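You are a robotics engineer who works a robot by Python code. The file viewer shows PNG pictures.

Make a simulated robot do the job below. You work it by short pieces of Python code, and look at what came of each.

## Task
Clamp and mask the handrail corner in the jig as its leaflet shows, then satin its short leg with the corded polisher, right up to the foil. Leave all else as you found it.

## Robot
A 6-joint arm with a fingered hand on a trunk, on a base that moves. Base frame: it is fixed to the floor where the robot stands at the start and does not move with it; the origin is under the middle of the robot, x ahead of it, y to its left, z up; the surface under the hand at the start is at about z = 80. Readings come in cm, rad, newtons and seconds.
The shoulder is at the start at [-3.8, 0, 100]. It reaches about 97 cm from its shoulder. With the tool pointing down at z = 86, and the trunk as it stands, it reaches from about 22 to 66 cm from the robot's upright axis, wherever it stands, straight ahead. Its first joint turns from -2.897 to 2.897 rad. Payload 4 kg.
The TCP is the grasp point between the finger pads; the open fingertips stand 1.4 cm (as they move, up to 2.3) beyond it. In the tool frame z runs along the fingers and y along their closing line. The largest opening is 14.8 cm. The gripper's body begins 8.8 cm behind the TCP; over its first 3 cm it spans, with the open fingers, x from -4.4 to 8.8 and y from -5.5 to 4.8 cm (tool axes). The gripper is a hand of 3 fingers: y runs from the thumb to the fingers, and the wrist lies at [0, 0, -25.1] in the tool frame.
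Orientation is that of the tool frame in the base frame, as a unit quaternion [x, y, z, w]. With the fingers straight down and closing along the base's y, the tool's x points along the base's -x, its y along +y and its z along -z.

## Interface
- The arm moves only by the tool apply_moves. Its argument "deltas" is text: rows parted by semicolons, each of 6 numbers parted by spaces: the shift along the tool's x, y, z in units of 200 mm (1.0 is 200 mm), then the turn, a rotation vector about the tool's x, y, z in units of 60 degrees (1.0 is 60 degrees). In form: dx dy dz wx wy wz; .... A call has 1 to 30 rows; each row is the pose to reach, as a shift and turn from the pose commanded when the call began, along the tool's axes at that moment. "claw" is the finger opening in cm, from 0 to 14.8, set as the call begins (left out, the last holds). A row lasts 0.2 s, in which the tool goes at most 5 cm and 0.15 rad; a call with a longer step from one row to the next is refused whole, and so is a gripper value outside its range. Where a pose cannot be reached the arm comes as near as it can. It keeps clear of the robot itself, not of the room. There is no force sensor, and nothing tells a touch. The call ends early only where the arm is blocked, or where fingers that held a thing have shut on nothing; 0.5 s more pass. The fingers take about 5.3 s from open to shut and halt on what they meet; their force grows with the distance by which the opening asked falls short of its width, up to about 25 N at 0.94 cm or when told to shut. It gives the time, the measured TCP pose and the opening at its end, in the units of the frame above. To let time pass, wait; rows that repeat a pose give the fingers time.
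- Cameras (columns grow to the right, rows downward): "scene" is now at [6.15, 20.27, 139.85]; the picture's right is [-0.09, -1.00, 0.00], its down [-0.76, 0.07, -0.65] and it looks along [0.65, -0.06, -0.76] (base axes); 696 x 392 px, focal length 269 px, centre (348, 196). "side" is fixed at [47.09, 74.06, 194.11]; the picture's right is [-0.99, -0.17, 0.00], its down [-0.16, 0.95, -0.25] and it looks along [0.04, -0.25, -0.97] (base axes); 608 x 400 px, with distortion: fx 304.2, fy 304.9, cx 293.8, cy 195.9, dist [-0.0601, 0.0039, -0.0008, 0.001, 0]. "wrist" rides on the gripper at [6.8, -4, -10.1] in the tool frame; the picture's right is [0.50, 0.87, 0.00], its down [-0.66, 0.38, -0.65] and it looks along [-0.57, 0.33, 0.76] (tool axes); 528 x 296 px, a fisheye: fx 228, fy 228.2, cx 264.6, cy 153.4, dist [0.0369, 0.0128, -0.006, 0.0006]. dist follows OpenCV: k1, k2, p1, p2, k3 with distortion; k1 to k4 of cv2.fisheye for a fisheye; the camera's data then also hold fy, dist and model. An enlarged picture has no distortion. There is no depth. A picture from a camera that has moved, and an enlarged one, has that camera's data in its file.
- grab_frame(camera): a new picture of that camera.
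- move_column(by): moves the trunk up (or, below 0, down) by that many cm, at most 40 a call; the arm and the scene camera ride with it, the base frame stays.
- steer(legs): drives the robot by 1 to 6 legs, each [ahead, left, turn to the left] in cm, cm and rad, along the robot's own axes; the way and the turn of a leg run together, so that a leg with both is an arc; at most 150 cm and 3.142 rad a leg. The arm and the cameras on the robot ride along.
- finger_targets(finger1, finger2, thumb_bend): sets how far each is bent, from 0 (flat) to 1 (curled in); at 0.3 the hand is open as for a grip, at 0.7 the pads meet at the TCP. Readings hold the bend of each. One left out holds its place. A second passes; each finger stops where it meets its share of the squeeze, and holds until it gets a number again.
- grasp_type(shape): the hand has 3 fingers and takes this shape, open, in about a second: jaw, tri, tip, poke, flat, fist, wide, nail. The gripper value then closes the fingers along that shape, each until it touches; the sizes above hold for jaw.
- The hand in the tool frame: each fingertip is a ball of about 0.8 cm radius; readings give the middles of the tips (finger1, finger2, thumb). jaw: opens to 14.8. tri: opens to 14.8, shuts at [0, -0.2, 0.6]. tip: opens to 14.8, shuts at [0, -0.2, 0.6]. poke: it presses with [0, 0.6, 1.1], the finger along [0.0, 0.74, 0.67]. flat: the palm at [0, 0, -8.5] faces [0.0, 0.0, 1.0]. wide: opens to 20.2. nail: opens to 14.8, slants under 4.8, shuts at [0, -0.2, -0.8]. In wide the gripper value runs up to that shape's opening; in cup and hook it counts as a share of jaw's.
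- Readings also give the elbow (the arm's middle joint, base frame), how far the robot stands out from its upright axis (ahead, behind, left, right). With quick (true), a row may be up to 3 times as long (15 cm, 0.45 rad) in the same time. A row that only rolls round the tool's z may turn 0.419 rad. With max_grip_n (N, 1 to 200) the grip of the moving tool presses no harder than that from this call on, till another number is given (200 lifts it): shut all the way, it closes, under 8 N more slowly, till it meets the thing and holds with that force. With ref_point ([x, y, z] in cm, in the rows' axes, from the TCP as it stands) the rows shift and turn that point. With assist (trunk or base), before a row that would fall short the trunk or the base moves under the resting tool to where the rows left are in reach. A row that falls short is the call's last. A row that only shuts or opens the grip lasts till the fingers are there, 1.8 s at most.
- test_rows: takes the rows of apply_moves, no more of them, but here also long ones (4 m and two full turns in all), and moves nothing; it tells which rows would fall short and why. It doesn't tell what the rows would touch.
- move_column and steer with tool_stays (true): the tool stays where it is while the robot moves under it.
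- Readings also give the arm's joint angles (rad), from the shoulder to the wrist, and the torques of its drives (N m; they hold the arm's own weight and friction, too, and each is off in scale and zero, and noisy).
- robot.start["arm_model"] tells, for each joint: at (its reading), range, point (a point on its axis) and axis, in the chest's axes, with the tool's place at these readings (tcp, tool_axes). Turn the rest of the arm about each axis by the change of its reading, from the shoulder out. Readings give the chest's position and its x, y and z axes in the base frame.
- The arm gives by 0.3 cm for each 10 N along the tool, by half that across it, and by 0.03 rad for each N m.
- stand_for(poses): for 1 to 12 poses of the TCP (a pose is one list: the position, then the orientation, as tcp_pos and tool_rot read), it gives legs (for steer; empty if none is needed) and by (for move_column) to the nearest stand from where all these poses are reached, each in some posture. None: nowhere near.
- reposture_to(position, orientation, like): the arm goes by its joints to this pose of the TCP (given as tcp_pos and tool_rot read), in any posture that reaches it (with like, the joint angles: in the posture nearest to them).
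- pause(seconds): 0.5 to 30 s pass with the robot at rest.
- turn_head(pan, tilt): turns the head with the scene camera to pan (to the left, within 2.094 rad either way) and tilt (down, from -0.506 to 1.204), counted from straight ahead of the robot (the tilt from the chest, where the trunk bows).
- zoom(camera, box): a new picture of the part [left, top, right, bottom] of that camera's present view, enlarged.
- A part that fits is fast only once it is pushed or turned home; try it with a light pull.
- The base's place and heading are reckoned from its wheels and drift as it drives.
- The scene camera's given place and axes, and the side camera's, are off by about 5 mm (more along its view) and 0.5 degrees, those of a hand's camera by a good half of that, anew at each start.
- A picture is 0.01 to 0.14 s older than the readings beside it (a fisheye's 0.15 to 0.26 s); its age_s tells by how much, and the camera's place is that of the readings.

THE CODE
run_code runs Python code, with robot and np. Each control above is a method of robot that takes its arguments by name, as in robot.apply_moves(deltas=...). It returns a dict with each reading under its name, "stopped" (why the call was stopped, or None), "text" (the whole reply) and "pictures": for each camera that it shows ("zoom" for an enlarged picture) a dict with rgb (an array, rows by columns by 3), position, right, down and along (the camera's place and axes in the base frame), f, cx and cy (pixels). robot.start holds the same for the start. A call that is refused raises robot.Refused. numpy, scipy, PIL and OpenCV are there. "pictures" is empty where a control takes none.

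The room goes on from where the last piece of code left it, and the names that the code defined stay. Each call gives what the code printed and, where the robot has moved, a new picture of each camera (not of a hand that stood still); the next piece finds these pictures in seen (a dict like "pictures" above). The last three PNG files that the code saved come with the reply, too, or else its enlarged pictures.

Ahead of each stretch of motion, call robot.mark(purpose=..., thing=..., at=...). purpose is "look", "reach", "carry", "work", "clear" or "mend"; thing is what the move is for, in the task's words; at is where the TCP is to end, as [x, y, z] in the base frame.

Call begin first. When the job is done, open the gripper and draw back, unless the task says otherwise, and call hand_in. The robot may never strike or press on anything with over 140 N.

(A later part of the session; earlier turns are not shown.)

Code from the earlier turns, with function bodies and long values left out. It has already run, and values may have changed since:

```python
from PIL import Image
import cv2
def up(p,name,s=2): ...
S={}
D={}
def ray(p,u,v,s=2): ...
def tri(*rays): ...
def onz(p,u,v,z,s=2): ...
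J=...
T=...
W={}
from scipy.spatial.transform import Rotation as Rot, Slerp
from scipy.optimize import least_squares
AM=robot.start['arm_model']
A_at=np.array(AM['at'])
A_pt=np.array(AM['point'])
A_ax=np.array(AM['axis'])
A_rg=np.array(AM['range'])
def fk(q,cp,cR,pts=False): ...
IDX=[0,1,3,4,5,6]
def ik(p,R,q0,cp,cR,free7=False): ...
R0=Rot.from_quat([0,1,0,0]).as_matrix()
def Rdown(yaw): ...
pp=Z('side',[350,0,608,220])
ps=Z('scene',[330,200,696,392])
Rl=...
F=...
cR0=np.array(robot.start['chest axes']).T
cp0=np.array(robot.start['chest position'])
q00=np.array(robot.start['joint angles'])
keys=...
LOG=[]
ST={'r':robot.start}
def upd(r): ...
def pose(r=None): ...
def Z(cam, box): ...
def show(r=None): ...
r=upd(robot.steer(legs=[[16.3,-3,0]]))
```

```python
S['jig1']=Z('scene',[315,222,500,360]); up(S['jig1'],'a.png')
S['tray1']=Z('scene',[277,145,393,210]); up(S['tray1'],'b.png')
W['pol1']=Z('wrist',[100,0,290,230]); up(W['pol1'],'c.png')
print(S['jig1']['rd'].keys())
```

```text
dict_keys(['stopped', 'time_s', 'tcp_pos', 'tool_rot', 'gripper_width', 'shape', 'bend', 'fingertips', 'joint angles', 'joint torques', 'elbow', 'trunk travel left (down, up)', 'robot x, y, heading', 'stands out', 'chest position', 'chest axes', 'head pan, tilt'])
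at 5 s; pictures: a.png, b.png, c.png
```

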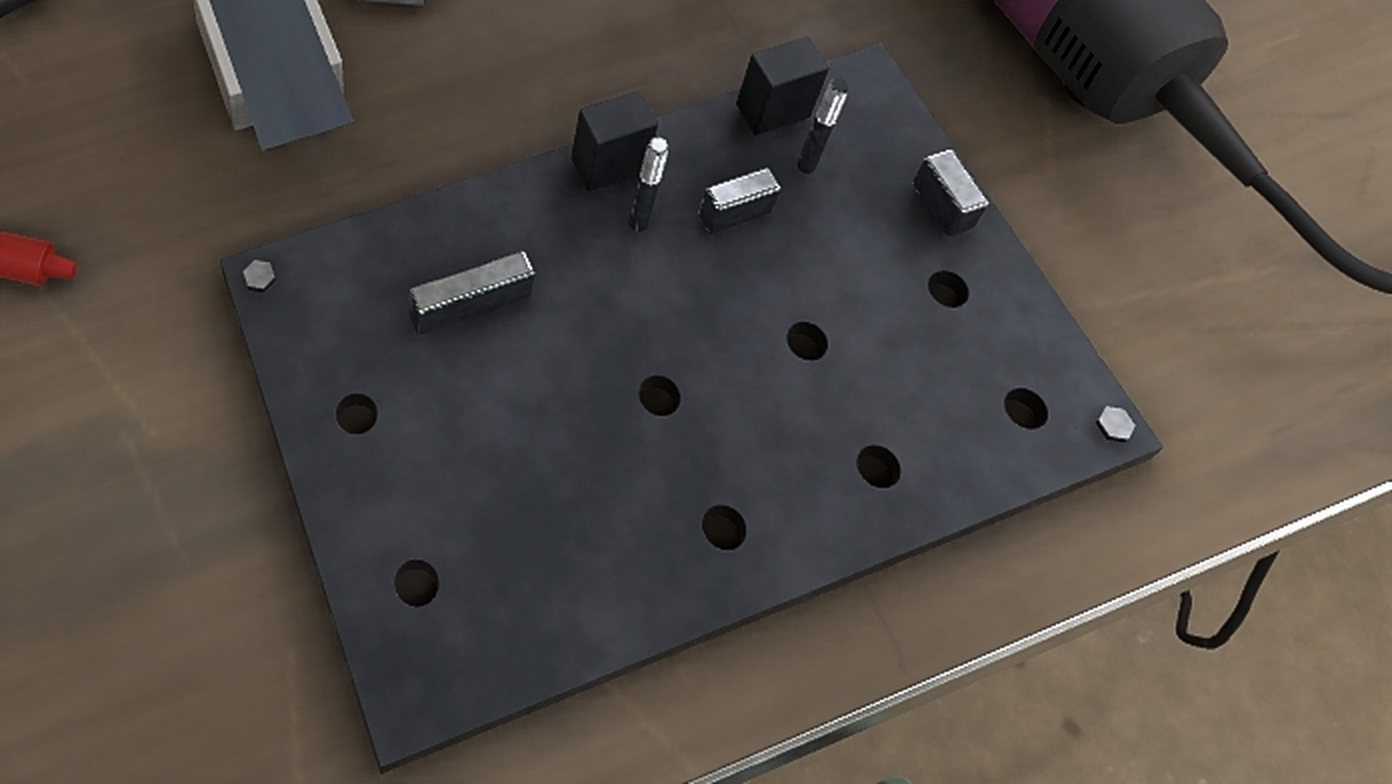

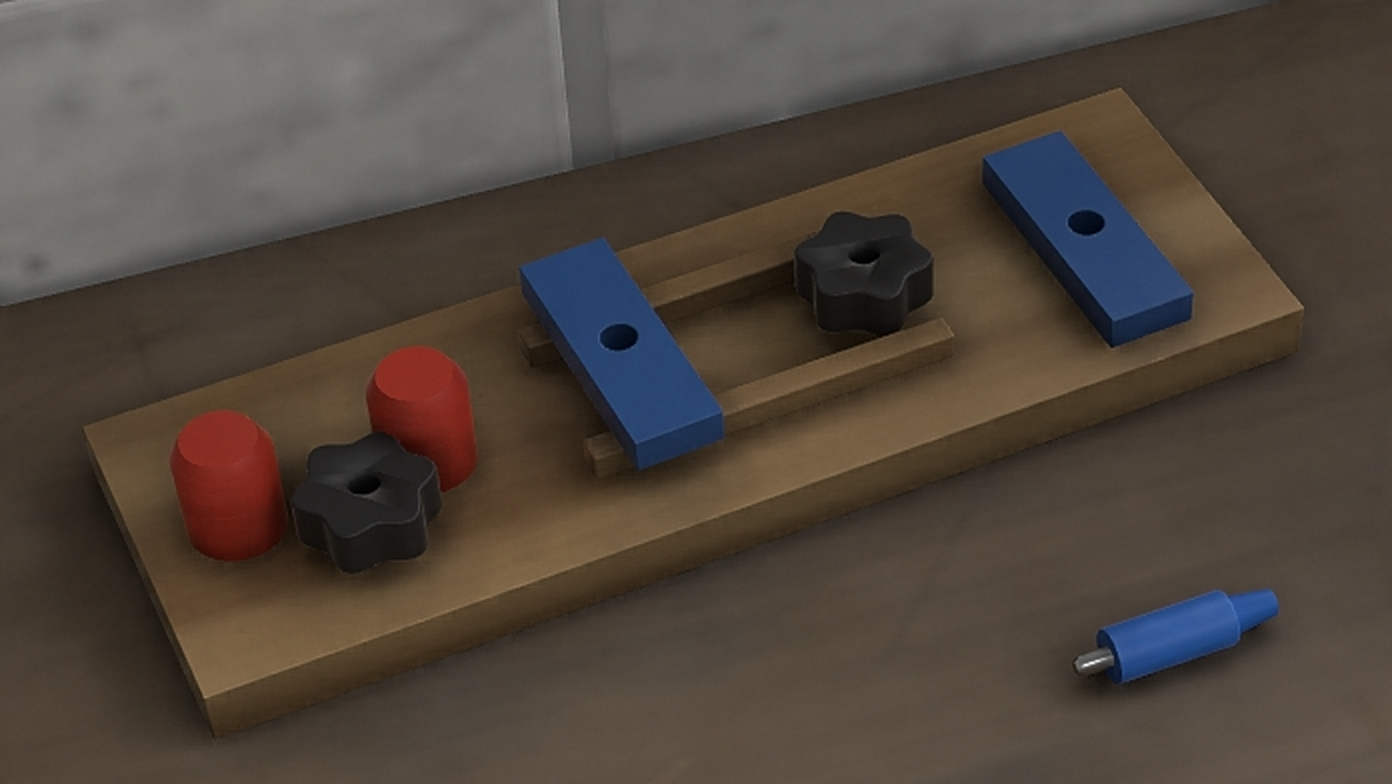

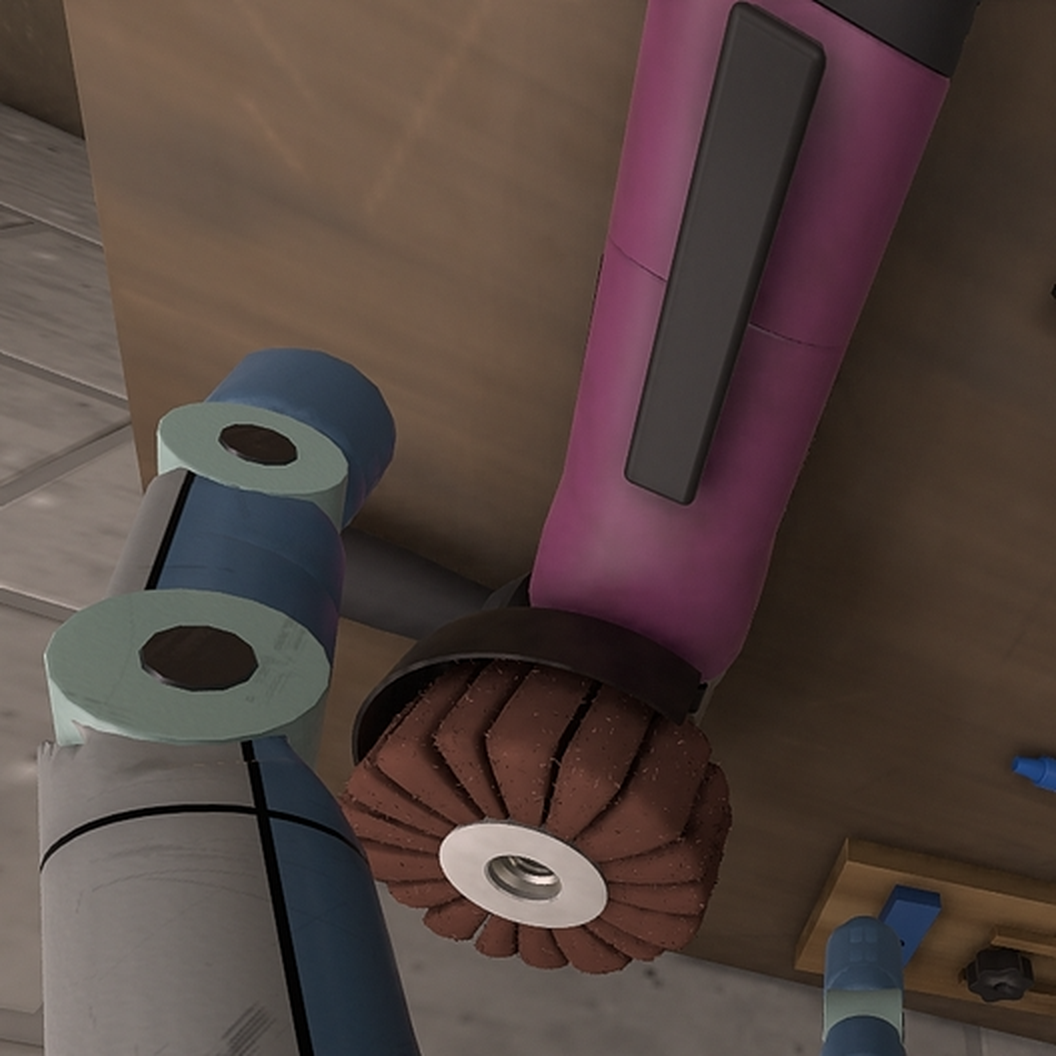

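```python
W['jig1']=Z('wrist',[380,0,510,130]); up(W['jig1'],'a.png')
W['tray1']=Z('wrist',[235,130,400,260]); up(W['tray1'],'b.png')
S['pol1']=Z('scene',[400,125,580,280]); up(S['pol1'],'c.png')
for k in ['jig1','tray1']: print({a:b for a,b in W[k].items() if a not in('rgb','rd')})
```

```text
{'position': array([ 52.85, -23.52, 106.36]), 'right': array([-0.5 ,  0.87,  0.  ]), 'down': array([0.65, 0.38, 0.65]), 'along': array([ 0.57,  0.33, -0.76]), 'f': 259.7, 'cx': -29.2, 'cy': 556.8, 'age_s': 0.196, 'cam': 'wrist', 'tcp': (array([ 59.76, -19.59,  96.08]), array([[-1.,  0.,  0.],
       [ 0.,  1.,  0.],
       [ 0.,  0., -1.]]))}
{'position': array([ 52.85, -23.52, 106.36]), 'right': array([-0.5 ,  0.87,  0.  ]), 'down': array([0.65, 0.38, 0.65]), 'along': array([ 0.57,  0.33, -0.76]), 'f': 617.1, 'cx': 86.0, 'cy': 125.5, 'age_s': 0.196, 'cam': 'wrist', 'tcp': (array([ 59.76, -19.59,  96.08]), array([[-1.,  0.,  0.],
       [ 0.,  1.,  0.],
       [ 0.,  0., -1.]]))}
at 5 s; pictures: a.png, b.png, c.png
```

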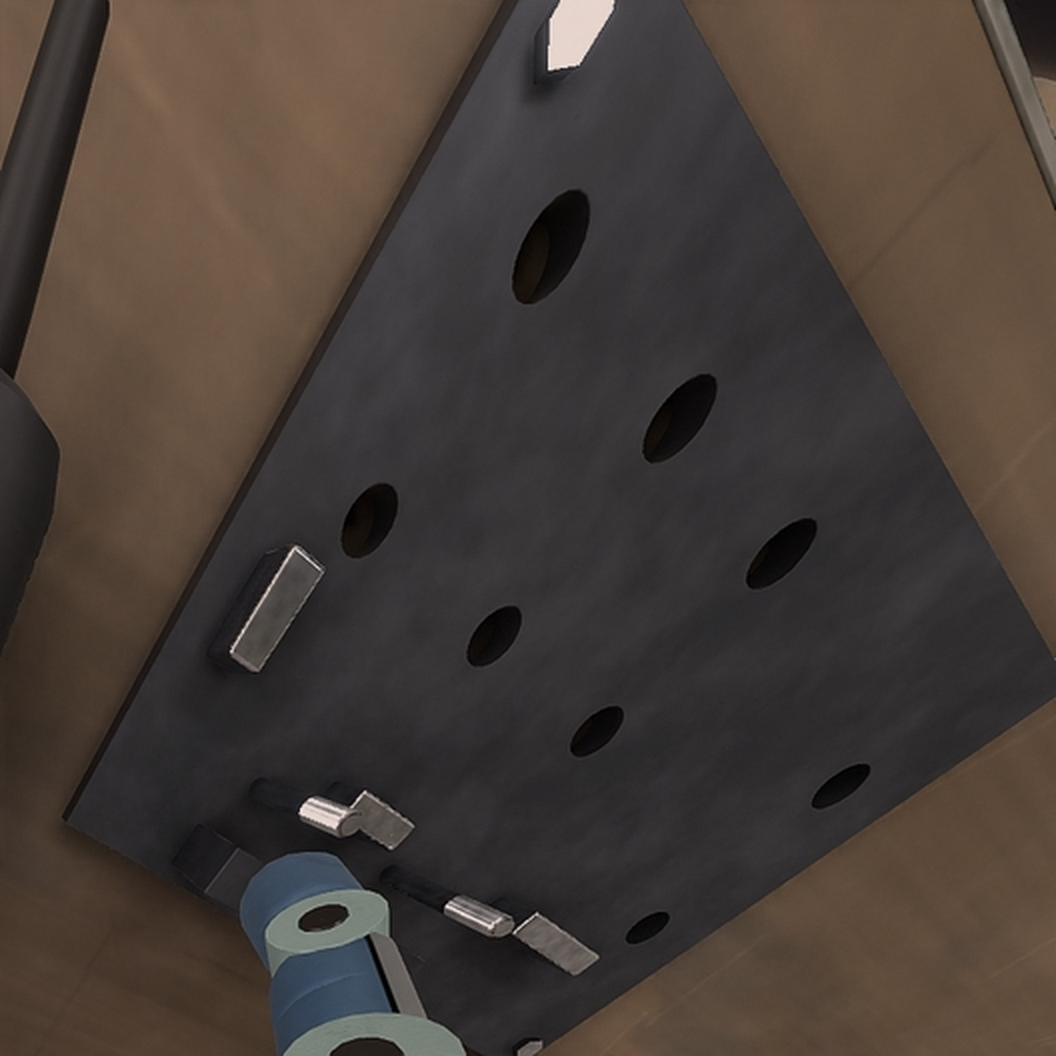

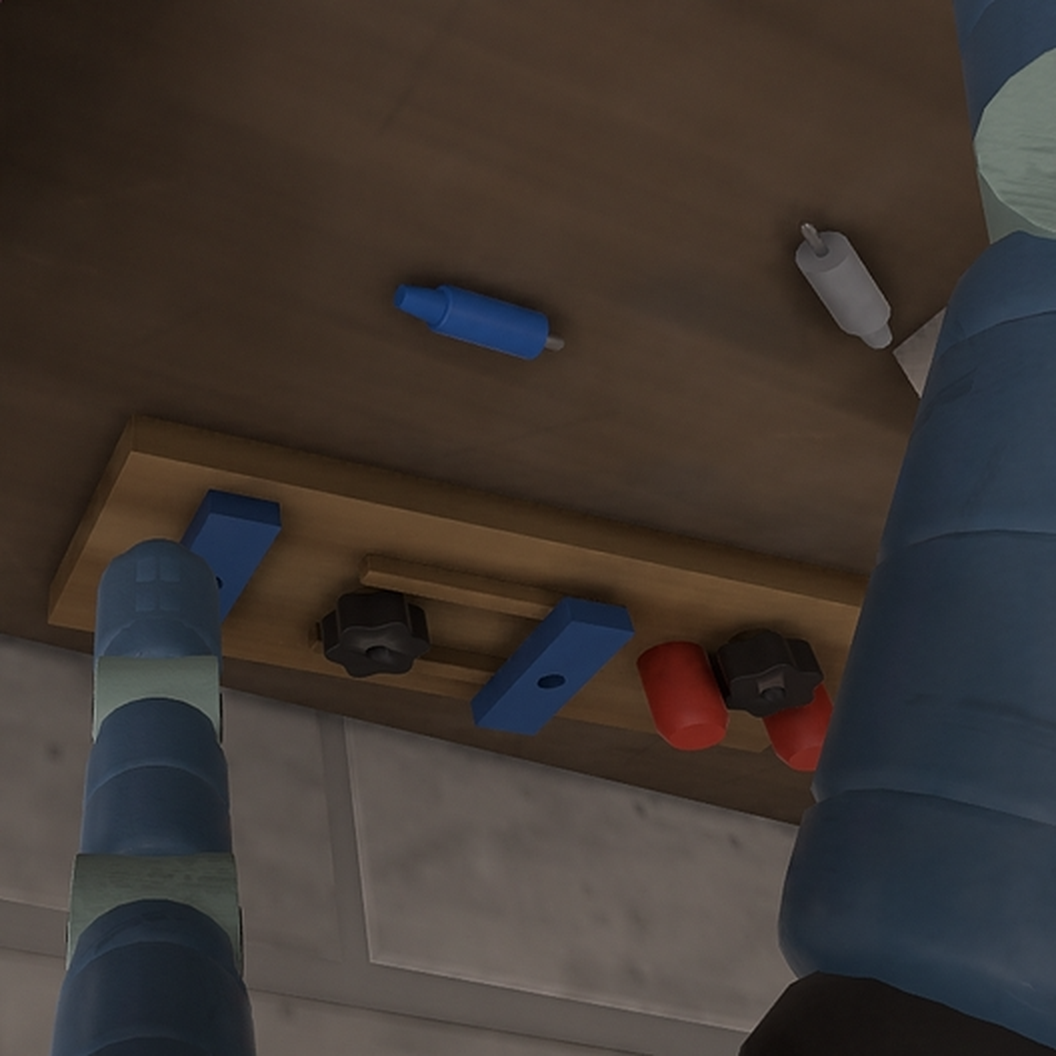

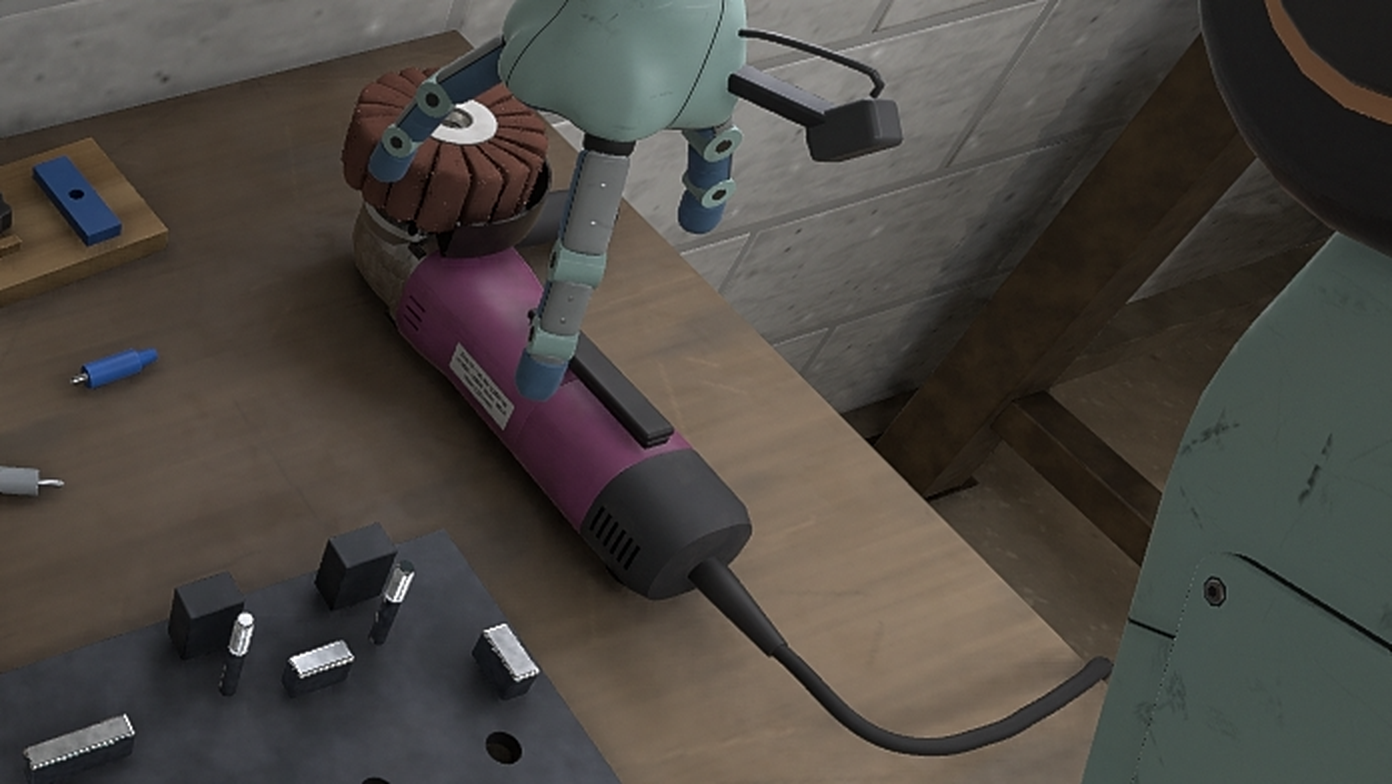

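```python
from scipy import ndimage as ndi
def camR(p):
    M=np.array([p['right'],p['down'],p['along']]).T; U,_,V=np.linalg.svd(M); return U@V
def cam(p): return p.get('C') or (np.array(p['position'],float),camR(p))
def proj(p,X,C=None):
    o,R=C or cam(p); Y=(np.atleast_2d(X)-o)@R
    return np.c_[p['cx']+p['f']*Y[:,0]/Y[:,2],p['cy']+p['f']*Y[:,1]/Y[:,2]]
def ray(p,u,v,s=2):
    o,R=cam(p); d=R@np.array([(u/s-p['cx'])/p['f'],(v/s-p['cy'])/p['f'],1]); return o,d/np.linalg.norm(d)
def edges(p,uv,n,w=4,pol=0,thr=2.0):
    # uv Nx2 continuous px, n Nx2 ; returns offsets and strength
    if 'sm' not in p: p['sm']=cv2.GaussianBlur(p['rgb'].astype(np.float32),(0,0),0.8)
    ts=np.arange(-w,w+.01,.25); t=np.c_[-n[:,1],n[:,0]]
    prof=0
    for k in(-1,0,1):
        P=uv[:,None,:]+ts[None,:,None]*n[:,None,:]+k*t[:,None,:]-0.5
        prof=prof+np.stack([ndi.map_coordinates(p['sm'][...,c],[P[...,1],P[...,0]],order=1,mode='nearest') for c in range(3)],-1)/3
    g=ndi.gaussian_filter1d(prof,2.0,axis=1,order=1,mode='nearest')*4
    if np.ndim(pol)==1: m=g@np.array(pol,float)
    else: m=np.linalg.norm(g,axis=2)/1.732 if pol==0 else pol*g.mean(2)
    i=np.clip(m.argmax(1),1,len(ts)-2); a=np.arange(len(uv))
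    y0,y1,y2=m[a,i-1],m[a,i],m[a,i+1]; den=y0-2*y1+y2
    off=ts[i]+.25*np.clip(np.where(den<0,.5*(y0-y2)/np.where(den<0,den,-1),0),-1,1)
    h,wd=p['rgb'].shape[:2]
    ok=(y1>thr)&(i>1)&(i<len(ts)-2)&(uv[:,0]>w)&(uv[:,0]<wd-w)&(uv[:,1]>w)&(uv[:,1]<h-w)
    return off,ok
def circ(c,r,n=48,ax=None):
    a=np.arange(n)*2*np.pi/n
    e1,e2=np.array([1.,0,0]),np.array([0,1.,0])
    if ax is not None:
        ax=np.array(ax)/np.linalg.norm(ax); e1=np.cross([0.01,1,0.02] if abs(ax[1])<.9 else [1,0,0],ax);e1/=np.linalg.norm(e1);e2=np.cross(ax,e1)
    return np.array(c)+r*(np.cos(a)[:,None]*e1+np.sin(a)[:,None]*e2)
def fit_circle(p,c,r,pol=1,ws=(6,3,2),thr=1.5):
    c=np.array(c,float)
    for w in ws:
        uv=proj(p,circ(c,r)); t=np.roll(uv,-1,0)-np.roll(uv,1,0); t/=np.linalg.norm(t,axis=1)[:,None]; n=np.c_[t[:,1],-t[:,0]]
        if ((uv-uv.mean(0))*n).sum()<0: n=-n
        off,ok=edges(p,uv,n,w,pol,thr)
        if ok.sum()<14: return None
        m=uv+off[:,None]*n
        s=least_squares(lambda x:((proj(p,circ([x[0],x[1],c[2]],x[2]))-m)*n).sum(1)[ok],[c[0],c[1],r],loss='cauchy',f_scale=.4)
        c[:2]=s.x[:2]; r=s.x[2]
    return c,r,proj(p,c)[0],(np.abs(s.fun)<.7).sum()/48
PT={k:tri(ray(S['jig'],*a),ray(D['jig'],*b))[0] for k,(a,b) in J.items()}
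PT.update({k:tri(ray(S['tray'],*a),ray(D['tray'],*b))[0] for k,(a,b) in T.items()})
HN=[k for k in J if k.startswith('h_')]
man={('S','jig'):{k:v[0] for k,v in J.items()},('D','jig'):{k:v[1] for k,v in J.items()},
('S','tray'):{k:v[0] for k,v in T.items()},('D','tray'):{k:v[1] for k,v in T.items()},
('S','jig1'):dict(h_L1=(357,413),h_L2=(417,582),h_a1=(659,395),h_a2=(724,527),h_b1=(807,341),h_b2=(878,466),h_c1=(948,289),h_c2=(1026,408),cFL=(220,260),cNL=(381,767),cNR=(1163,448),cFR=(881,43),stud1=(658,145),stud2=(840,85),boltFL=(258,274),boltNR=(1117,422)),
('S','tray1'):dict(pin1=(219,437),pin2=(415,373),knob1=(365,484),knob2=(865,255),bar1=(619,337),bar2=(1086,222),tFL=(83,427),tNL=(205,699),tNR=(1304,308),tFR=(1120,88)),
('W','jig0'):dict(h_c2=(377,370),h_c1=(287,537),h_b2=(555,472),h_b1=(450,616),h_a1=(594,685),cNR=(308,168),cFR=(63,752),stud2=(268,838),stud1=(468,908),boltNR=(329,255)),
('W','jig1'):dict(h_c2=(551,247),h_c1=(370,520),h_b2=(680,418),h_b1=(494,636),h_a2=(782,553),h_a1=(597,731),h_L2=(841,786),h_L1=(647,927),cFR=(70,823),stud2=(351,823),stud1=(502,926)),
('W','tray0'):dict(bar2=(176,500),pin2=(566,609),tNR=(104,410),tFR=(71,520),tNL=(749,517),stud2=(503,43),stud1=(796,146)),
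('W','tray1'):dict(bar1=(551,681),pin2=(697,737),knob2=(376,654),knob1=(773,693),tNR=(131,451),tFR=(48,621))}
DD={'S':S,'D':D,'W':W}
OBS=[]  # (picture, point, uv, sigma px)
for (d,k),pts in man.items():
    p=DD[d][k]
    for n,(u,v) in pts.items():
        if n in HN:
            c,r,uv,fr=fit_circle(p,onz(p,u,v,80.8),0.78); OBS.append((p,n,uv,0.15)); print(d,k,n,c,round(r,3),round(fr,2),uv*2-[u,v])
        else: OBS.append((p,n,np.array([u,v])/2,0.7))
print(ST['r']['tool_rot'])
```

```text
S jig h_L1 [43.7  10.65 80.8 ] 0.782 1.0 [-0.12  0.14]
S jig h_L2 [37.27 10.05 80.8 ] 0.79 1.0 [0.06 0.64]
S jig h_a1 [41.53 -0.96 80.8 ] 0.792 1.0 [0.04 0.59]
S jig h_a2 [36.37 -1.45 80.8 ] 0.793 1.0 [-0.46  0.42]
S jig h_b1 [42.17 -7.47 80.8 ] 0.792 1.0 [-0.   0.1]
S jig h_b2 [37.   -7.98 80.8 ] 0.794 1.0 [-0.17  0.35]
S jig h_c1 [ 42.8  -14.01  80.8 ] 0.794 1.0 [-0.11  0.29]
S jig h_c2 [ 37.63 -14.52  80.8 ] 0.798 1.0 [-0.18  0.75]
D jig h_L1 [43.85 10.86 80.8 ] 0.776 1.0 [0.37 0.51]
D jig h_L2 [37.38 10.29 80.8 ] 0.774 1.0 [-0.16  0.51]
D jig h_a1 [41.54 -0.7  80.8 ] 0.773 1.0 [0.36 0.87]
D jig h_a2 [36.36 -1.16 80.8 ] 0.769 1.0 [0.65 0.62]
D jig h_b1 [42.1  -7.19 80.8 ] 0.772 1.0 [0.48 0.44]
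D jig h_b2 [36.92 -7.65 80.8 ] 0.774 1.0 [0.55 0.4 ]
D jig h_c1 [ 42.66 -13.69  80.8 ] 0.773 1.0 [0.77 0.3 ]
D jig h_c2 [ 37.48 -14.14  80.8 ] 0.771 1.0 [0.37 0.62]
S jig1 h_L1 [43.56 10.77 80.8 ] 0.787 1.0 [-0.21  0.79]
S jig1 h_L2 [37.1  10.16 80.8 ] 0.786 1.0 [-0.18  0.91]
S jig1 h_a1 [41.35 -0.86 80.8 ] 0.789 1.0 [0.67 0.64]
S jig1 h_a2 [36.16 -1.36 80.8 ] 0.791 1.0 [0.29 0.39]
S jig1 h_b1 [41.98 -7.39 80.8 ] 0.791 1.0 [0.29 0.02]
S jig1 h_b2 [36.78 -7.9  80.8 ] 0.792 1.0 [0.74 0.5 ]
S jig1 h_c1 [ 42.59 -13.94  80.8 ] 0.791 1.0 [ 0.44 -0.02]
S jig1 h_c2 [ 37.4  -14.46  80.8 ] 0.797 1.0 [0.09 0.49]
W jig0 h_c2 [ 37.91 -13.76  80.8 ] 0.816 1.0 [-0.32  1.41]
W jig0 h_c1 [ 43.22 -13.27  80.8 ] 0.814 1.0 [-0.02  1.45]
W jig0 h_b2 [37.3  -7.13 80.8 ] 0.812 1.0 [0.15 0.7 ]
W jig0 h_b1 [42.61 -6.64 80.8 ] 0.807 1.0 [0.8  1.02]
W jig0 h_a1 [42.   -0.02 80.8 ] 0.804 1.0 [-0.12  0.28]
W jig1 h_c2 [ 37.49 -13.62  80.8 ] 0.823 1.0 [-0.63  2.36]
W jig1 h_c1 [ 42.79 -13.13  80.8 ] 0.816 1.0 [-0.87  1.87]
W jig1 h_b2 [36.88 -7.   80.8 ] 0.817 1.0 [-0.92  2.01]
W jig1 h_b1 [42.19 -6.5  80.8 ] 0.81 1.0 [-0.06  1.27]
W jig1 h_a2 [36.28 -0.39 80.8 ] 0.811 1.0 [-1.16  1.76]
W jig1 h_a1 [41.58  0.11 80.8 ] 0.808 1.0 [-0.39  1.08]
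W jig1 h_L2 [37.27 11.29 80.8 ] 0.805 1.0 [-0.61  0.72]
W jig1 h_L1 [43.89 11.9  80.8 ] 0.795 1.0 [0.3  1.22]
[0.0, 1.0, 0.0, 0.0]
at 5 s; pictures: none, as the robot has not moved
```

```python
for d in (S,D,W):
    for k,p in d.items(): p['stand']=1 if k.endswith('1') else 0
LEVEL={'plate':HN+['cFL','cNL','cNR','cFR'],'tray':['tFL','tNL','tNR','tFR'],'stud':['stud1','stud2'],'pin':['pin1','pin2']}
CAL={'wrist':np.zeros(6),'scene':np.zeros(6),'side':np.zeros(6),'st0':np.zeros(3)}
def vkey(p): return (p['cam'],tuple(np.round(p['position'],2)))
def corr(p,cal=None,nz=None):
    cal=cal or CAL
    o=np.array(p['position'],float);R=p.setdefault('R0',camR(p));e=cal[p['cam']]
    o=o+R@e[:3];R=R@Rot.from_rotvec(e[3:]).as_matrix()
    if nz is not None: o=o+nz[:3];R=Rot.from_rotvec(nz[3:]).as_matrix()@R
    if p.get('stand',1)==0 and p['cam']!='side':
        s=cal['st0'];Q=Rot.from_rotvec([0,0,s[2]]).as_matrix();o=Q@o+[s[0],s[1],0];R=Q@R
    return o,R
def BA(sp=0.05,sr=0.001,verbose=True):
    names=sorted({o[1] for o in OBS}); pics=list({id(o[0]):o[0] for o in OBS}.values())
    vk=sorted({vkey(p) for p in pics if p['cam']!='side'})
    G=[(p,np.array([names.index(o[1]) for o in OBS if o[0] is p]),np.array([o[2] for o in OBS if o[0] is p]),np.array([o[3] for o in OBS if o[0] is p])) for p in pics]
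    def un(x):
        cal={'wrist':x[0:6],'scene':x[6:12],'side':x[12:18],'st0':x[18:21]}
        return cal,x[21:21+6*len(vk)].reshape(-1,6),x[21+6*len(vk):].reshape(-1,3)
    def f(x):
        cal,nz,P=un(x);r=[]
        for p,ii,uv,sg in G:
            e=((proj(p,P[ii],corr(p,cal,nz[vk.index(vkey(p))] if p['cam']!='side' else None))-uv)/sg[:,None]).ravel()
            r.append(np.sign(e)*np.sqrt(8*(np.sqrt(1+e*e/4)-1)))
        r+=[cal['wrist']/[.2,.2,.3,.004,.004,.004],cal['scene']/[.35,.35,.6,.006,.006,.006],cal['side']/[.5,.5,.7,.008,.008,.008],cal['st0']/[.3,.3,.005],(nz/([sp]*3+[sr]*3)).ravel()]
        for g in LEVEL.values():
            z=P[[names.index(n) for n in g if n in names],2]; r.append((z-z.mean())/.005)
        return np.concatenate(r)
    x0=np.r_[CAL['wrist'],CAL['scene'],CAL['side'],CAL['st0'],np.zeros(6*len(vk)),np.ravel([PT[n] for n in names])]
    s=least_squares(f,x0,x_scale='jac',method='lm'); cal,nz,P=un(s.x); CAL.update({k:v.copy() for k,v in cal.items()})
    sd=np.sqrt(np.diag(np.linalg.pinv(s.jac.T@s.jac))); sc,_,sP=un(sd)
    for n,x in zip(names,P): PT[n]=x.copy()
    NZ.update({k:v.copy() for k,v in zip(vk,nz)})
    for d in (S,D,W):
        for p in d.values(): p['C']=corr(p,CAL,NZ.get(vkey(p)))
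    print('rms',np.sqrt(np.mean(s.fun**2)))
    for k in cal: print(k,np.round(cal[k],4).tolist(),'+-',np.round(sc[k],4).tolist())
    if verbose:
        for k,v in zip(vk,nz): print(k[0],np.array(k[1]),np.round(v,4).tolist())
        for n,x,e in zip(names,P,sP): print(n,x,e)
NZ={}
BA()
```

```text
rms 0.4331370453460131
wrist [0.0781, -0.0136, 0.1807, -0.0005, 0.0004, 0.0021] +- [0.1846, 0.1772, 0.2451, 0.0012, 0.002, 0.0021]
scene [0.1506, -0.0929, 0.0077, 0.0077, -0.0092, 0.0093] +- [0.2063, 0.1849, 0.2928, 0.0014, 0.0021, 0.0022]
side [0.0871, -0.281, -0.5004, -0.0034, -0.0025, -0.0035] +- [0.3035, 0.3311, 0.4981, 0.0014, 0.0015, 0.0026]
st0 [-0.0752, 0.0474, 0.0011] +- [0.0893, 0.078, 0.001]
scene [  5.95  19.03 139.86] [-0.0254, 0.0026, 0.0174, 0.0005, 0.0, -0.0]
scene [ 22.11  16.15 139.86] [0.026, -0.0059, -0.0163, -0.0002, -0.0003, -0.0]
wrist [ 36.63 -20.59 106.35] [0.0233, -0.0012, -0.0058, 0.0001, -0.0004, -0.0003]
wrist [ 52.85 -23.52 106.36] [-0.0234, 0.0068, 0.0014, -0.0, 0.0004, 0.0002]
bar1 [80.59  7.93 83.5 ] [0.25 0.22 0.27]
bar2 [82.48 -4.93 82.71] [0.26 0.21 0.27]
boltFL [50.53 13.74 81.83] [0.21 0.2  0.28]
boltNR [ 36.45 -16.51  81.8 ] [0.21 0.18 0.27]
cFL [51.76 15.13 81.34] [0.21 0.21 0.27]
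cFR [ 54.58 -16.09  81.34] [0.21 0.19 0.27]
cNL [32.46 13.35 81.34] [0.22 0.2  0.27]
cNR [ 35.28 -17.9   81.34] [0.21 0.19 0.27]
h_L1 [44.15 11.22 81.34] [0.2  0.19 0.27]
h_L2 [37.7  10.64 81.34] [0.21 0.19 0.27]
h_a1 [41.89 -0.3  81.34] [0.2  0.18 0.27]
h_a2 [36.73 -0.77 81.34] [0.21 0.18 0.27]
h_b1 [42.48 -6.75 81.34] [0.2  0.18 0.27]
h_b2 [37.31 -7.23 81.34] [0.21 0.18 0.27]
h_c1 [ 43.07 -13.21  81.34] [0.2  0.18 0.27]
h_c2 [ 37.9  -13.69  81.34] [0.21 0.18 0.27]
knob1 [76.99 14.87 83.74] [0.24 0.23 0.27]
knob2 [81.77  1.27 83.73] [0.25 0.21 0.27]
pin1 [78.4  18.05 84.73] [0.25 0.23 0.26]
pin2 [79.35 13.17 84.73] [0.25 0.22 0.26]
stud1 [48.99 -2.15 87.69] [0.2  0.18 0.25]
stud2 [ 49.7  -10.12  87.69] [0.2  0.18 0.25]
tFL [82.75 21.45 81.69] [0.26 0.25 0.27]
tFR [88.6  -7.82 81.69] [0.28 0.22 0.27]
tNL [72.98 19.5  81.69] [0.24 0.23 0.27]
tNR [78.89 -9.79 81.7 ] [0.25 0.2  0.27]
at 5 s; pictures: none, as the robot has not moved
```

```python
CMD={'p':np.array([59.68,-19.55,96.15]),'R':pose()[1]}
def plan(wps,v=3.0,wv=0.12,blend=3.0,acc=1.0,roll=False,start=None):
    P=[np.array(start[0] if start else CMD['p'],float)]+[np.array(w[0],float) for w in wps]
    Rs=[start[1] if start else CMD['R']]
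    for w in wps: Rs.append(Rs[-1] if w[1] is None else (Rdown(w[1]) if np.ndim(w[1])==0 else w[1]))
    Rr=Rot.from_matrix(np.array(Rs))
    L=[max(np.linalg.norm(P[i+1]-P[i])/v,(Rr[i].inv()*Rr[i+1]).magnitude()/wv,1e-3) for i in range(len(wps))]
    s=np.r_[0,np.cumsum(L)];P=np.array(P);sl=Slerp(s,Rr)
    def lin(t): return np.array([np.interp(t,s,P[:,k]) for k in range(3)]),sl(np.clip(t,0,s[-1]))
    def at(t):
        for i in range(1,len(s)-1):
            b=min(blend/v,L[i-1]/2,L[i]/2)
            if abs(t-s[i])<b:
                u=(t-s[i]+b)/(2*b);a,Ra=lin(s[i]-b+u*b);c,Rc=lin(s[i]+u*b)
                return a+(c-a)*u,Ra*Rot.from_rotvec((Ra.inv()*Rc).as_rotvec()*u)
        return lin(t)
    ta=min(v/acc,np.sqrt(s[-1]*v/acc)); vp=ta/(v/acc); Tt=s[-1]/vp+ta; n=max(1,int(np.ceil(Tt)));out=[]
    for k in range(1,n+1):
        t=Tt*k/n
        d=.5*vp/ta*t*t if t<ta else (s[-1]-.5*vp/ta*(Tt-t)**2 if t>Tt-ta else vp*(t-ta/2))
        a,Ra=at(d);out.append((a,Ra.as_matrix()))
    return out
def rows(path,start=None):
    p0,Rc=start or (CMD['p'],CMD['R']);o=[];prev=np.zeros(3)
    for p,R in path:
        w=Rot.from_matrix(Rc.T@R).as_rotvec();a=np.linalg.norm(w)
        if a>1e-6:
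            w2=w*(1-2*np.pi/a)
            if np.linalg.norm(w2-prev)<np.linalg.norm(w-prev): w=w2
        prev=w
        o.append(' '.join('%.5f'%x for x in np.r_[Rc.T@(p-p0)/20,w/np.radians(60)]))
    return '; '.join(o)
def run(path,**kw):
    for i in range(0,len(path),30):
        part=path[i:i+30]
        r=upd(robot.apply_moves(deltas=rows(part),**kw))
        if r['stopped']:
            print('STOPPED',r['text']); CMD['p'],CMD['R']=pose(); break
        CMD['p'],CMD['R']=part[-1]
    return r
def go(*wps,v=3.0,wv=0.12,blend=3.0,acc=1.0,quiet=False,**kw):
    r=run(plan(wps,v,wv,blend,acc),**kw)
    if not quiet: show(); print('  meas-cmd',pose()[0]-CMD['p'],np.round(Rot.from_matrix(pose()[1]@CMD['R'].T).as_rotvec(),4).tolist())
    return r
def test(*wps,**kw):
    pa=plan(wps,**kw); k=int(np.ceil(len(pa)/29)); pa=pa[k-1::k]+[pa[-1]]
    return robot.test_rows(deltas=rows(pa))['text']
def grip(c,n=1,**kw):
    r=upd(robot.apply_moves(deltas='; '.join(['0 0 0 0 0 0']*n),claw=c,**kw)); show(); return r
print(test(([78.4,18.05,89],36)))
robot.mark(purpose="reach", thing="red pin", at=[78.4,18.05,84.6])
r=go(([78.4,18.05,89],36),v=2.5,claw=4.0); print(r['text'])
```

```text
every row is in reach
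fingertips at the last pose, as now bent (base frame): [[70.3, 17.2, 88.4], [81.7, 25.5, 88.4], [83.2, 11.4, 88.4]]
t 9.2 tcp [78.44 17.96 88.89] yaw 35.89 zax [-0.0044, 0.0007, -1.0] w 4.0 stopped None
  q [-0.325, 0.874, 0.0, 0.644, -0.059, 1.438, -1.869] tau [-1.03, -27.23, -0.4, -7.06, 0.07, -0.06, 0.15] 
  bend [0.6, 0.6, 0.59] tips [[2.37, 1.39, 0.64], [-2.41, 1.38, 0.57], [-0.04, -2.74, 0.69]] chest [9.52, -2.89, 100.6]
  meas-cmd [ 0.04 -0.09 -0.11] [0.0007, 0.0044, -0.0019]
time_s: 9.2
tcp_pos: [78.44, 17.96, 88.89]
tool_rot: [-0.308, 0.951, 0.001, -0.002]
gripper_width: 4.0
shape: jaw
bend: [0.6, 0.6, 0.59]
fingertips: [[2.37, 1.39, 0.64], [-2.41, 1.38, 0.57], [-0.04, -2.74, 0.69]]
joint angles: [-0.325, 0.874, 0.0, 0.644, -0.059, 1.438, -1.869]
joint torques: [-1.03, -27.23, -0.4, -7.06, 0.07, -0.06, 0.15]
elbow: [45.74, 6.98, 115.12]
joints allow a turn about the tool's z of: [4.887, -1.047]
trunk travel left (down, up): [-14.9, 16.7]
robot x, y, heading: [16.2, -2.76, -0.002]
stands out: [67.3, 31.6, 35.1, 26.0]
chest position: [9.52, -2.89, 100.6]
chest axes: [[0.9805, 0.0008, -0.1963], [-0.0009, 1.0, -0.0001], [0.1963, 0.0003, 0.9805]]
head pan, tilt: [-0.248, 0.86]
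at 9 s; pictures: scene, wrist, side
```

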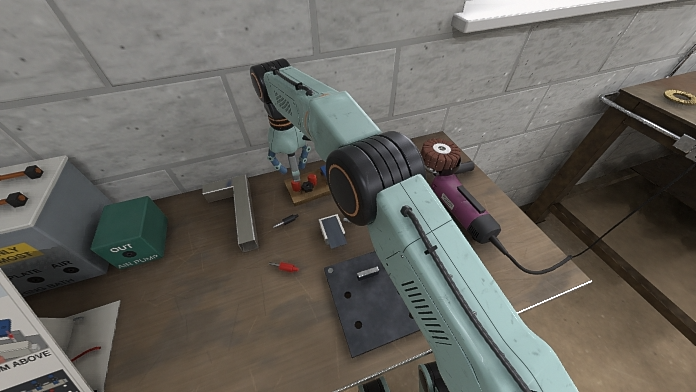

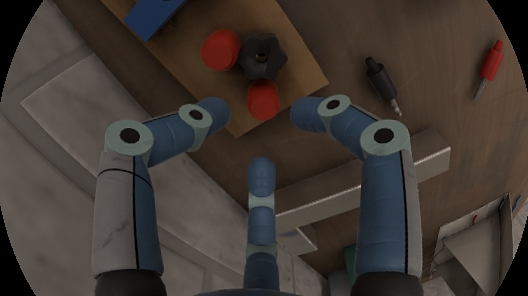

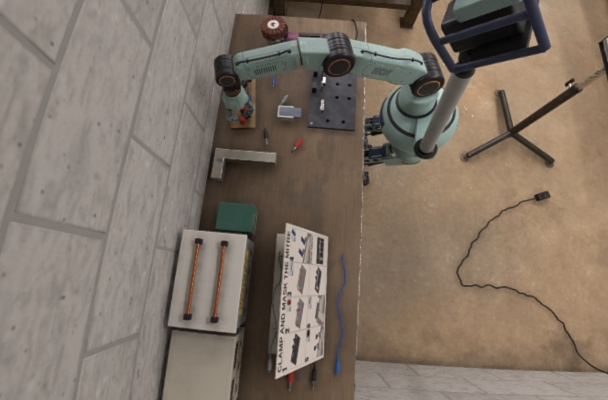

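```python
def ZC(camn,X,half):
    # enlarged picture round world point X, half-size in px of the plain picture
    g=robot.grab_frame(camera=camn)['pictures'][camn]; g['cam']=camn
    o,R=corr(g);Y=(np.array(X,float)-o)@R
    if camn=='wrist':
        rr=np.hypot(Y[0],Y[1]);th=np.arctan2(rr,Y[2]);k=g['dist'];td=th*(1+k[0]*th**2+k[1]*th**4+k[2]*th**6+k[3]*th**8);xy=Y[:2]/rr*td
    else:
        xy=Y[:2]/Y[2]
        if camn=='side': r2=xy@xy;xy=xy*(1-0.0601*r2+0.0039*r2*r2)
    u,v=g['cx']+g['f']*xy[0],g['cy']+g['f']*xy[1];h,w=g['rgb'].shape[:2]
    hv=half if camn=='wrist' else half*h/w
    u=np.clip(u,half,w-half);v=np.clip(v,hv,h-hv)
    p=Z(camn,[u-half,v-hv,u+half,v+hv]);p['C']=corr(p,CAL,NZ.get(vkey(p)));return p
def draw(p,name,curves=(),s=2):
    im=np.array(Image.fromarray(p['rgb']).resize((p['rgb'].shape[1]*s,p['rgb'].shape[0]*s),Image.LANCZOS))
    im=(255*(im/255.)**0.75).astype(np.uint8)
    for c in curves:
        for u,v in proj(p,c)*s-0.5:
            if abs(u)<5000 and abs(v)<5000: cv2.circle(im,(int(round(u*16)),int(round(v*16))),20,(0,255,0),-1,cv2.LINE_AA,4)
    Image.fromarray(im).save(name)
W['pinA']=ZC('wrist',[78,15,83],75); draw(W['pinA'],'a.png',[circ(PT['pin1'],.85,24),circ(PT['pin2'],.85,24),np.array([PT['knob1'],PT['tFL'],PT['tNL']])])
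draw(ZC('scene',[78.4,18,87],58),'b.png'); draw(ZC('side',[78.4,18,87],50),'c.png')
```

```text
at 9 s; pictures: a.png, b.png, c.png
```

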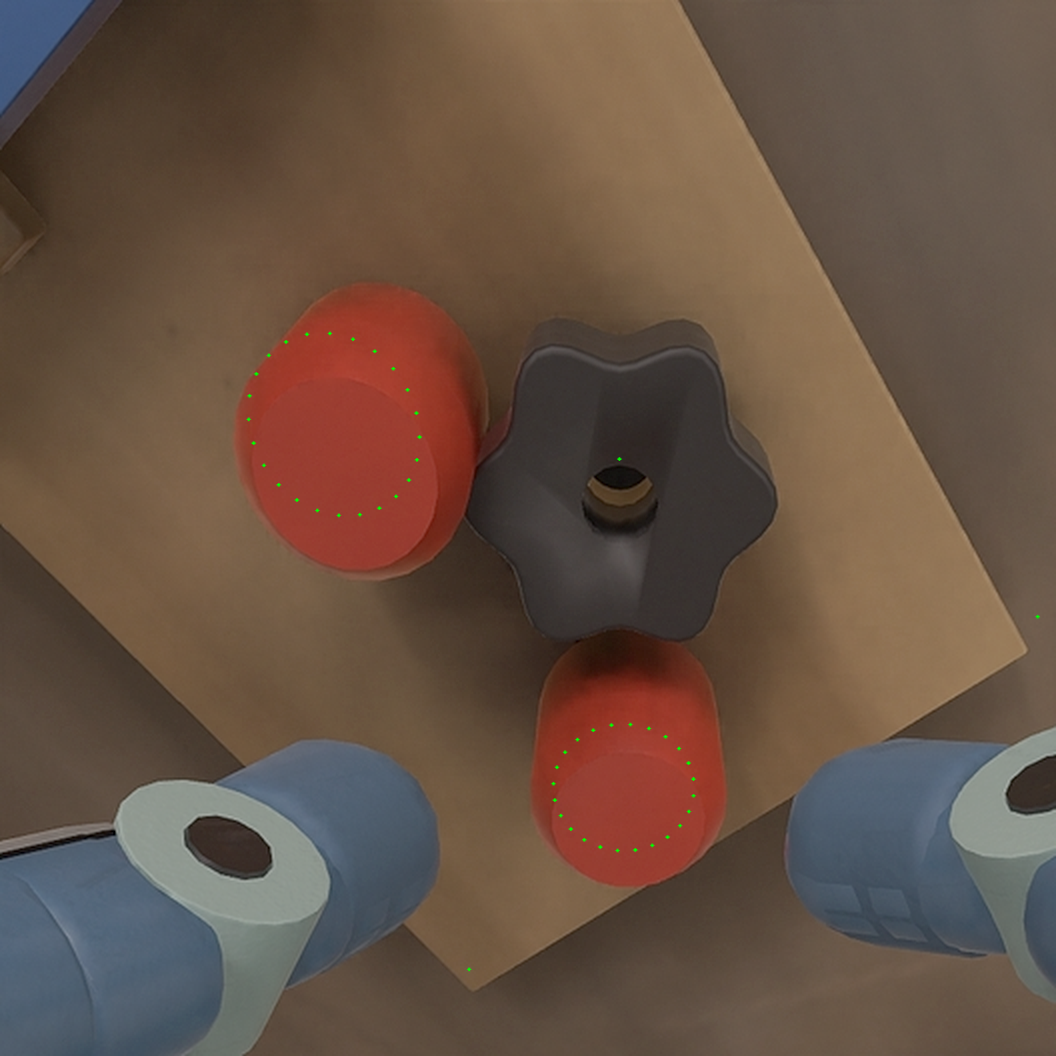

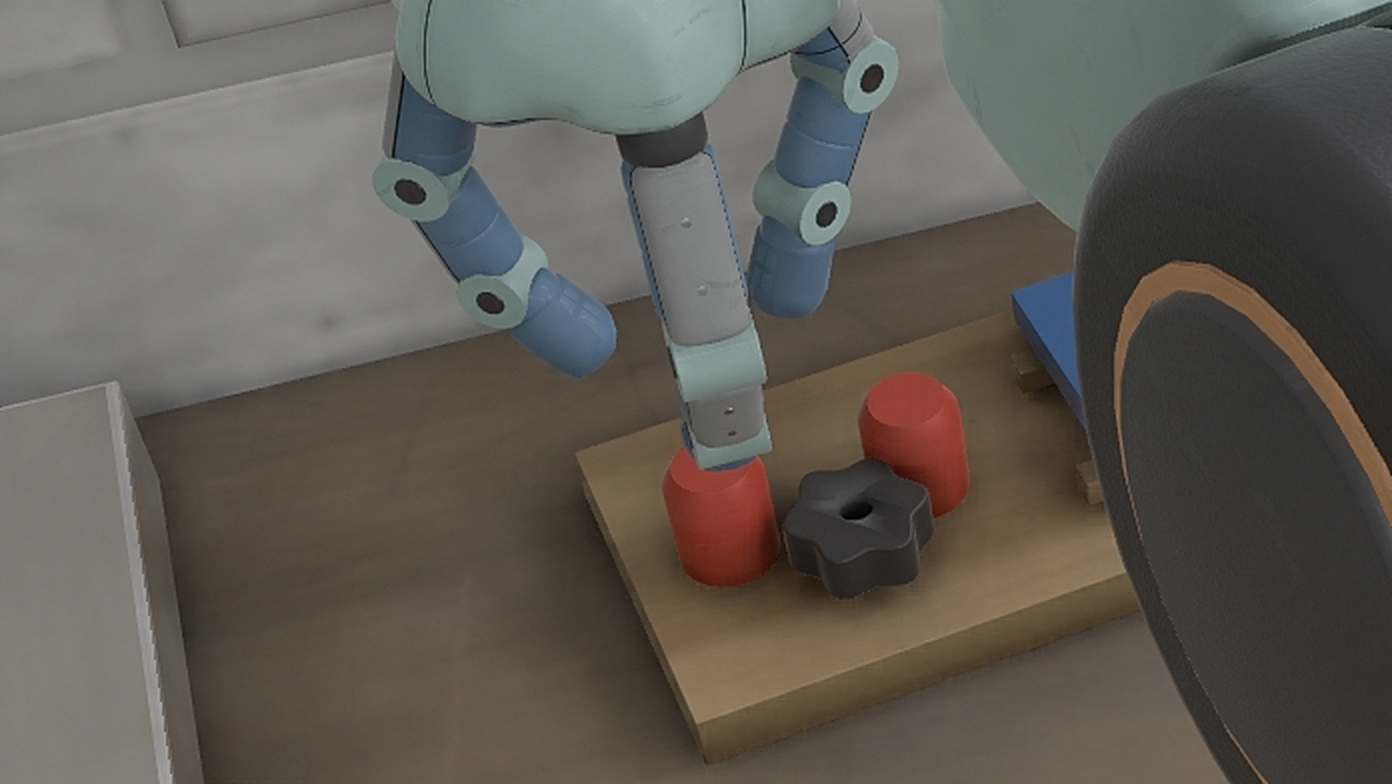

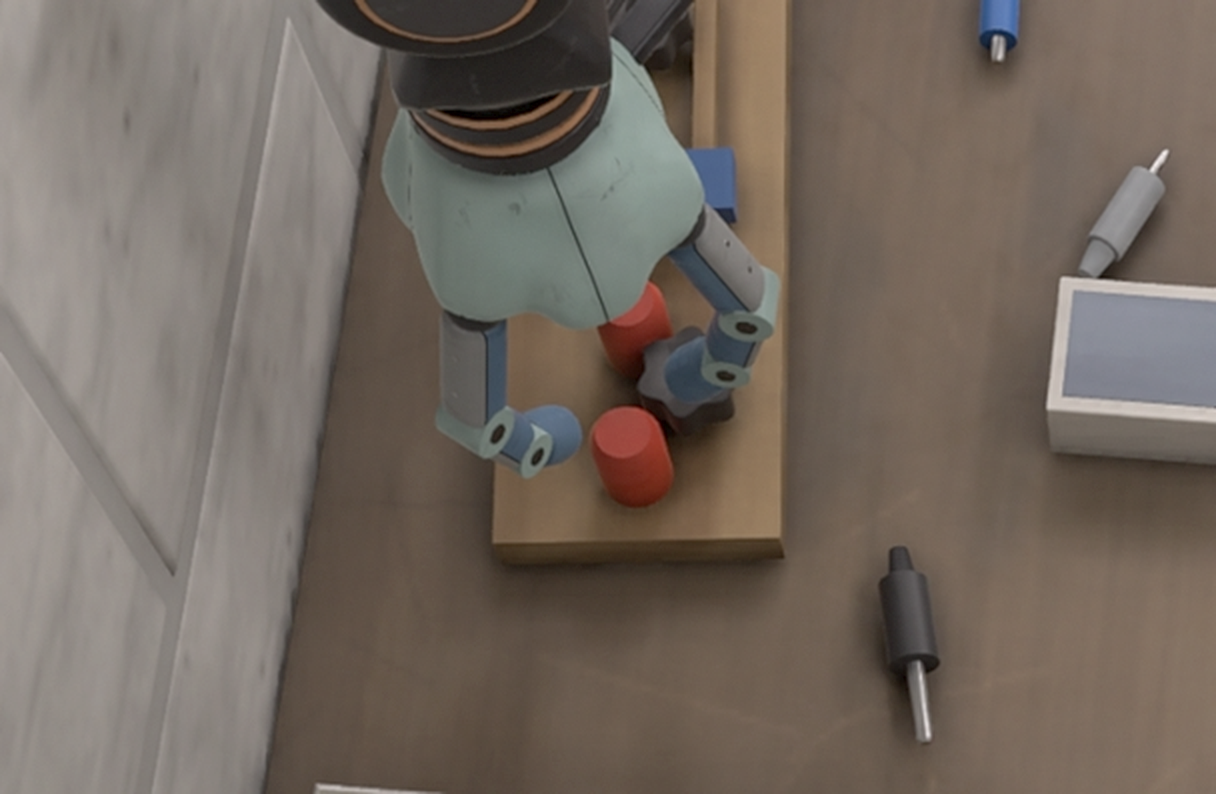

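```python
p=W['pinA']
def circ_pts(p,pts,z):
    X=np.array([onz(p,u,v,z) for u,v in pts]); s=least_squares(lambda x:np.hypot(X[:,0]-x[0],X[:,1]-x[1])-x[2],[*X.mean(0)[:2],1]); return np.r_[s.x[:2],z],s.x[2]
for n,pts in {'pin1':[(551,820),(629,752),(704,820),(628,885)],'pin2':[(253,455),(335,378),(437,490),(360,570)]}.items():
    c,r=circ_pts(p,pts,84.73); print(n,c,r); OBS.append((p,n,proj(p,c)[0],0.7))
OBS+=[(p,'tFL',np.array([473,991])/2,.5),(p,'tNL',np.array([1028,651])/2,.5)]
BA()
def sph(p,c,r):
    o,_=cam(p);d=c-o;L=np.linalg.norm(d);return circ(c-d/L*r*r/L,r*np.sqrt(1-r*r/L/L),32,d)
CT_p=np.array([6.8,-4,-10.1])
for k in ['jig0','jig1','pinA']:
    p=W[k];t,R=p['tcp'];print(R.T@(p['position']-t),np.round(R.T@camR(p),4).tolist())
p=Z('wrist',[190,70,340,220]);p['C']=corr(p);t,R=p['tcp'];W['tipsA']=p
draw(p,'a.png',[sph(p,t+R@np.array(c),.8) for c in p['rd']['fingertips']])
W['railA']=Z('wrist',[270,100,470,296]); draw(W['railA'],'b.png')
```

```text
pin1 [78.54 18.45 84.73] 0.9326429172505591
pin2 [79.51 13.62 84.73] 0.9359709839336932
rms 0.4546189509613021
wrist [0.1717, -0.1409, 0.1062, -0.0002, 0.0008, 0.002] +- [0.1736, 0.1618, 0.219, 0.0011, 0.0018, 0.002]
scene [-0.0412, 0.0885, -0.5224, 0.0072, -0.0099, 0.0092] +- [0.1354, 0.1658, 0.1933, 0.0013, 0.002, 0.0019]
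side [0.1013, 0.3146, -1.4646, -0.0041, -0.0019, -0.004] +- [0.2257, 0.2363, 0.3398, 0.0014, 0.0015, 0.0023]
st0 [-0.2007, 0.077, 0.0012] +- [0.0754, 0.0752, 0.001]
scene [  5.95  19.03 139.86] [-0.0334, 0.0023, 0.0197, 0.0004, 0.0, -0.0001]
scene [ 22.11  16.15 139.86] [0.0299, -0.0005, -0.0181, -0.0001, -0.0003, 0.0001]
wrist [ 36.63 -20.59 106.35] [0.0278, -0.0001, -0.0091, 0.0001, -0.0004, -0.0004]
wrist [ 52.85 -23.52 106.36] [-0.0092, 0.0232, -0.0079, 0.0, 0.0002, 0.0003]
wrist [75.14 10.89 99.11] [-0.0133, -0.0295, 0.009, -0.0002, 0.0002, 0.0]
bar1 [80.65  8.24 83.26] [0.21 0.17 0.25]
bar2 [82.57 -4.72 82.46] [0.22 0.19 0.25]
boltFL [50.33 14.08 81.59] [0.14 0.13 0.26]
boltNR [ 36.15 -16.43  81.56] [0.15 0.15 0.25]
cFL [51.58 15.49 81.1 ] [0.14 0.13 0.25]
cFR [ 54.43 -16.    81.1 ] [0.17 0.16 0.25]
cNL [32.11 13.68 81.1 ] [0.11 0.11 0.25]
cNR [ 34.97 -17.83  81.1 ] [0.15 0.15 0.25]
h_L1 [43.9  11.54 81.1 ] [0.12 0.12 0.25]
h_L2 [37.39 10.94 81.1 ] [0.12 0.11 0.25]
h_a1 [41.63 -0.08 81.1 ] [0.13 0.12 0.25]
h_a2 [36.42 -0.56 81.1 ] [0.13 0.12 0.25]
h_b1 [42.23 -6.59 81.1 ] [0.14 0.13 0.25]
h_b2 [37.02 -7.07 81.1 ] [0.14 0.13 0.25]
h_c1 [ 42.82 -13.1   81.1 ] [0.15 0.14 0.25]
h_c2 [ 37.61 -13.58  81.1 ] [0.15 0.14 0.25]
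knob1 [77.02 15.24 83.51] [0.19 0.17 0.25]
knob2 [81.85  1.52 83.5 ] [0.21 0.18 0.25]
pin1 [78.43 18.44 84.51] [0.19 0.17 0.24]
pin2 [79.41 13.53 84.51] [0.2  0.17 0.24]
stud1 [48.79 -1.94 87.5 ] [0.14 0.13 0.24]
stud2 [49.51 -9.98 87.5 ] [0.15 0.15 0.24]
tFL [82.85 21.89 81.43] [0.21 0.18 0.25]
tFR [88.74 -7.64 81.43] [0.24 0.2  0.25]
tNL [73.01 19.92 81.43] [0.18 0.16 0.24]
tNR [78.95 -9.63 81.43] [0.21 0.19 0.25]
[  6.99  -3.93 -10.26] [[0.499, -0.6557, -0.5666], [0.8666, 0.3773, 0.3266], [-0.0004, -0.654, 0.7565]]
[  6.91  -3.93 -10.28] [[0.5003, -0.6546, -0.5668], [0.8659, 0.3777, 0.3281], [-0.0007, -0.6549, 0.7557]]
[  6.85  -3.76 -10.21] [[0.4967, -0.6552, -0.5692], [0.8679, 0.3761, 0.3244], [0.0015, -0.6552, 0.7555]]
at 9 s; pictures: a.png, b.png
```

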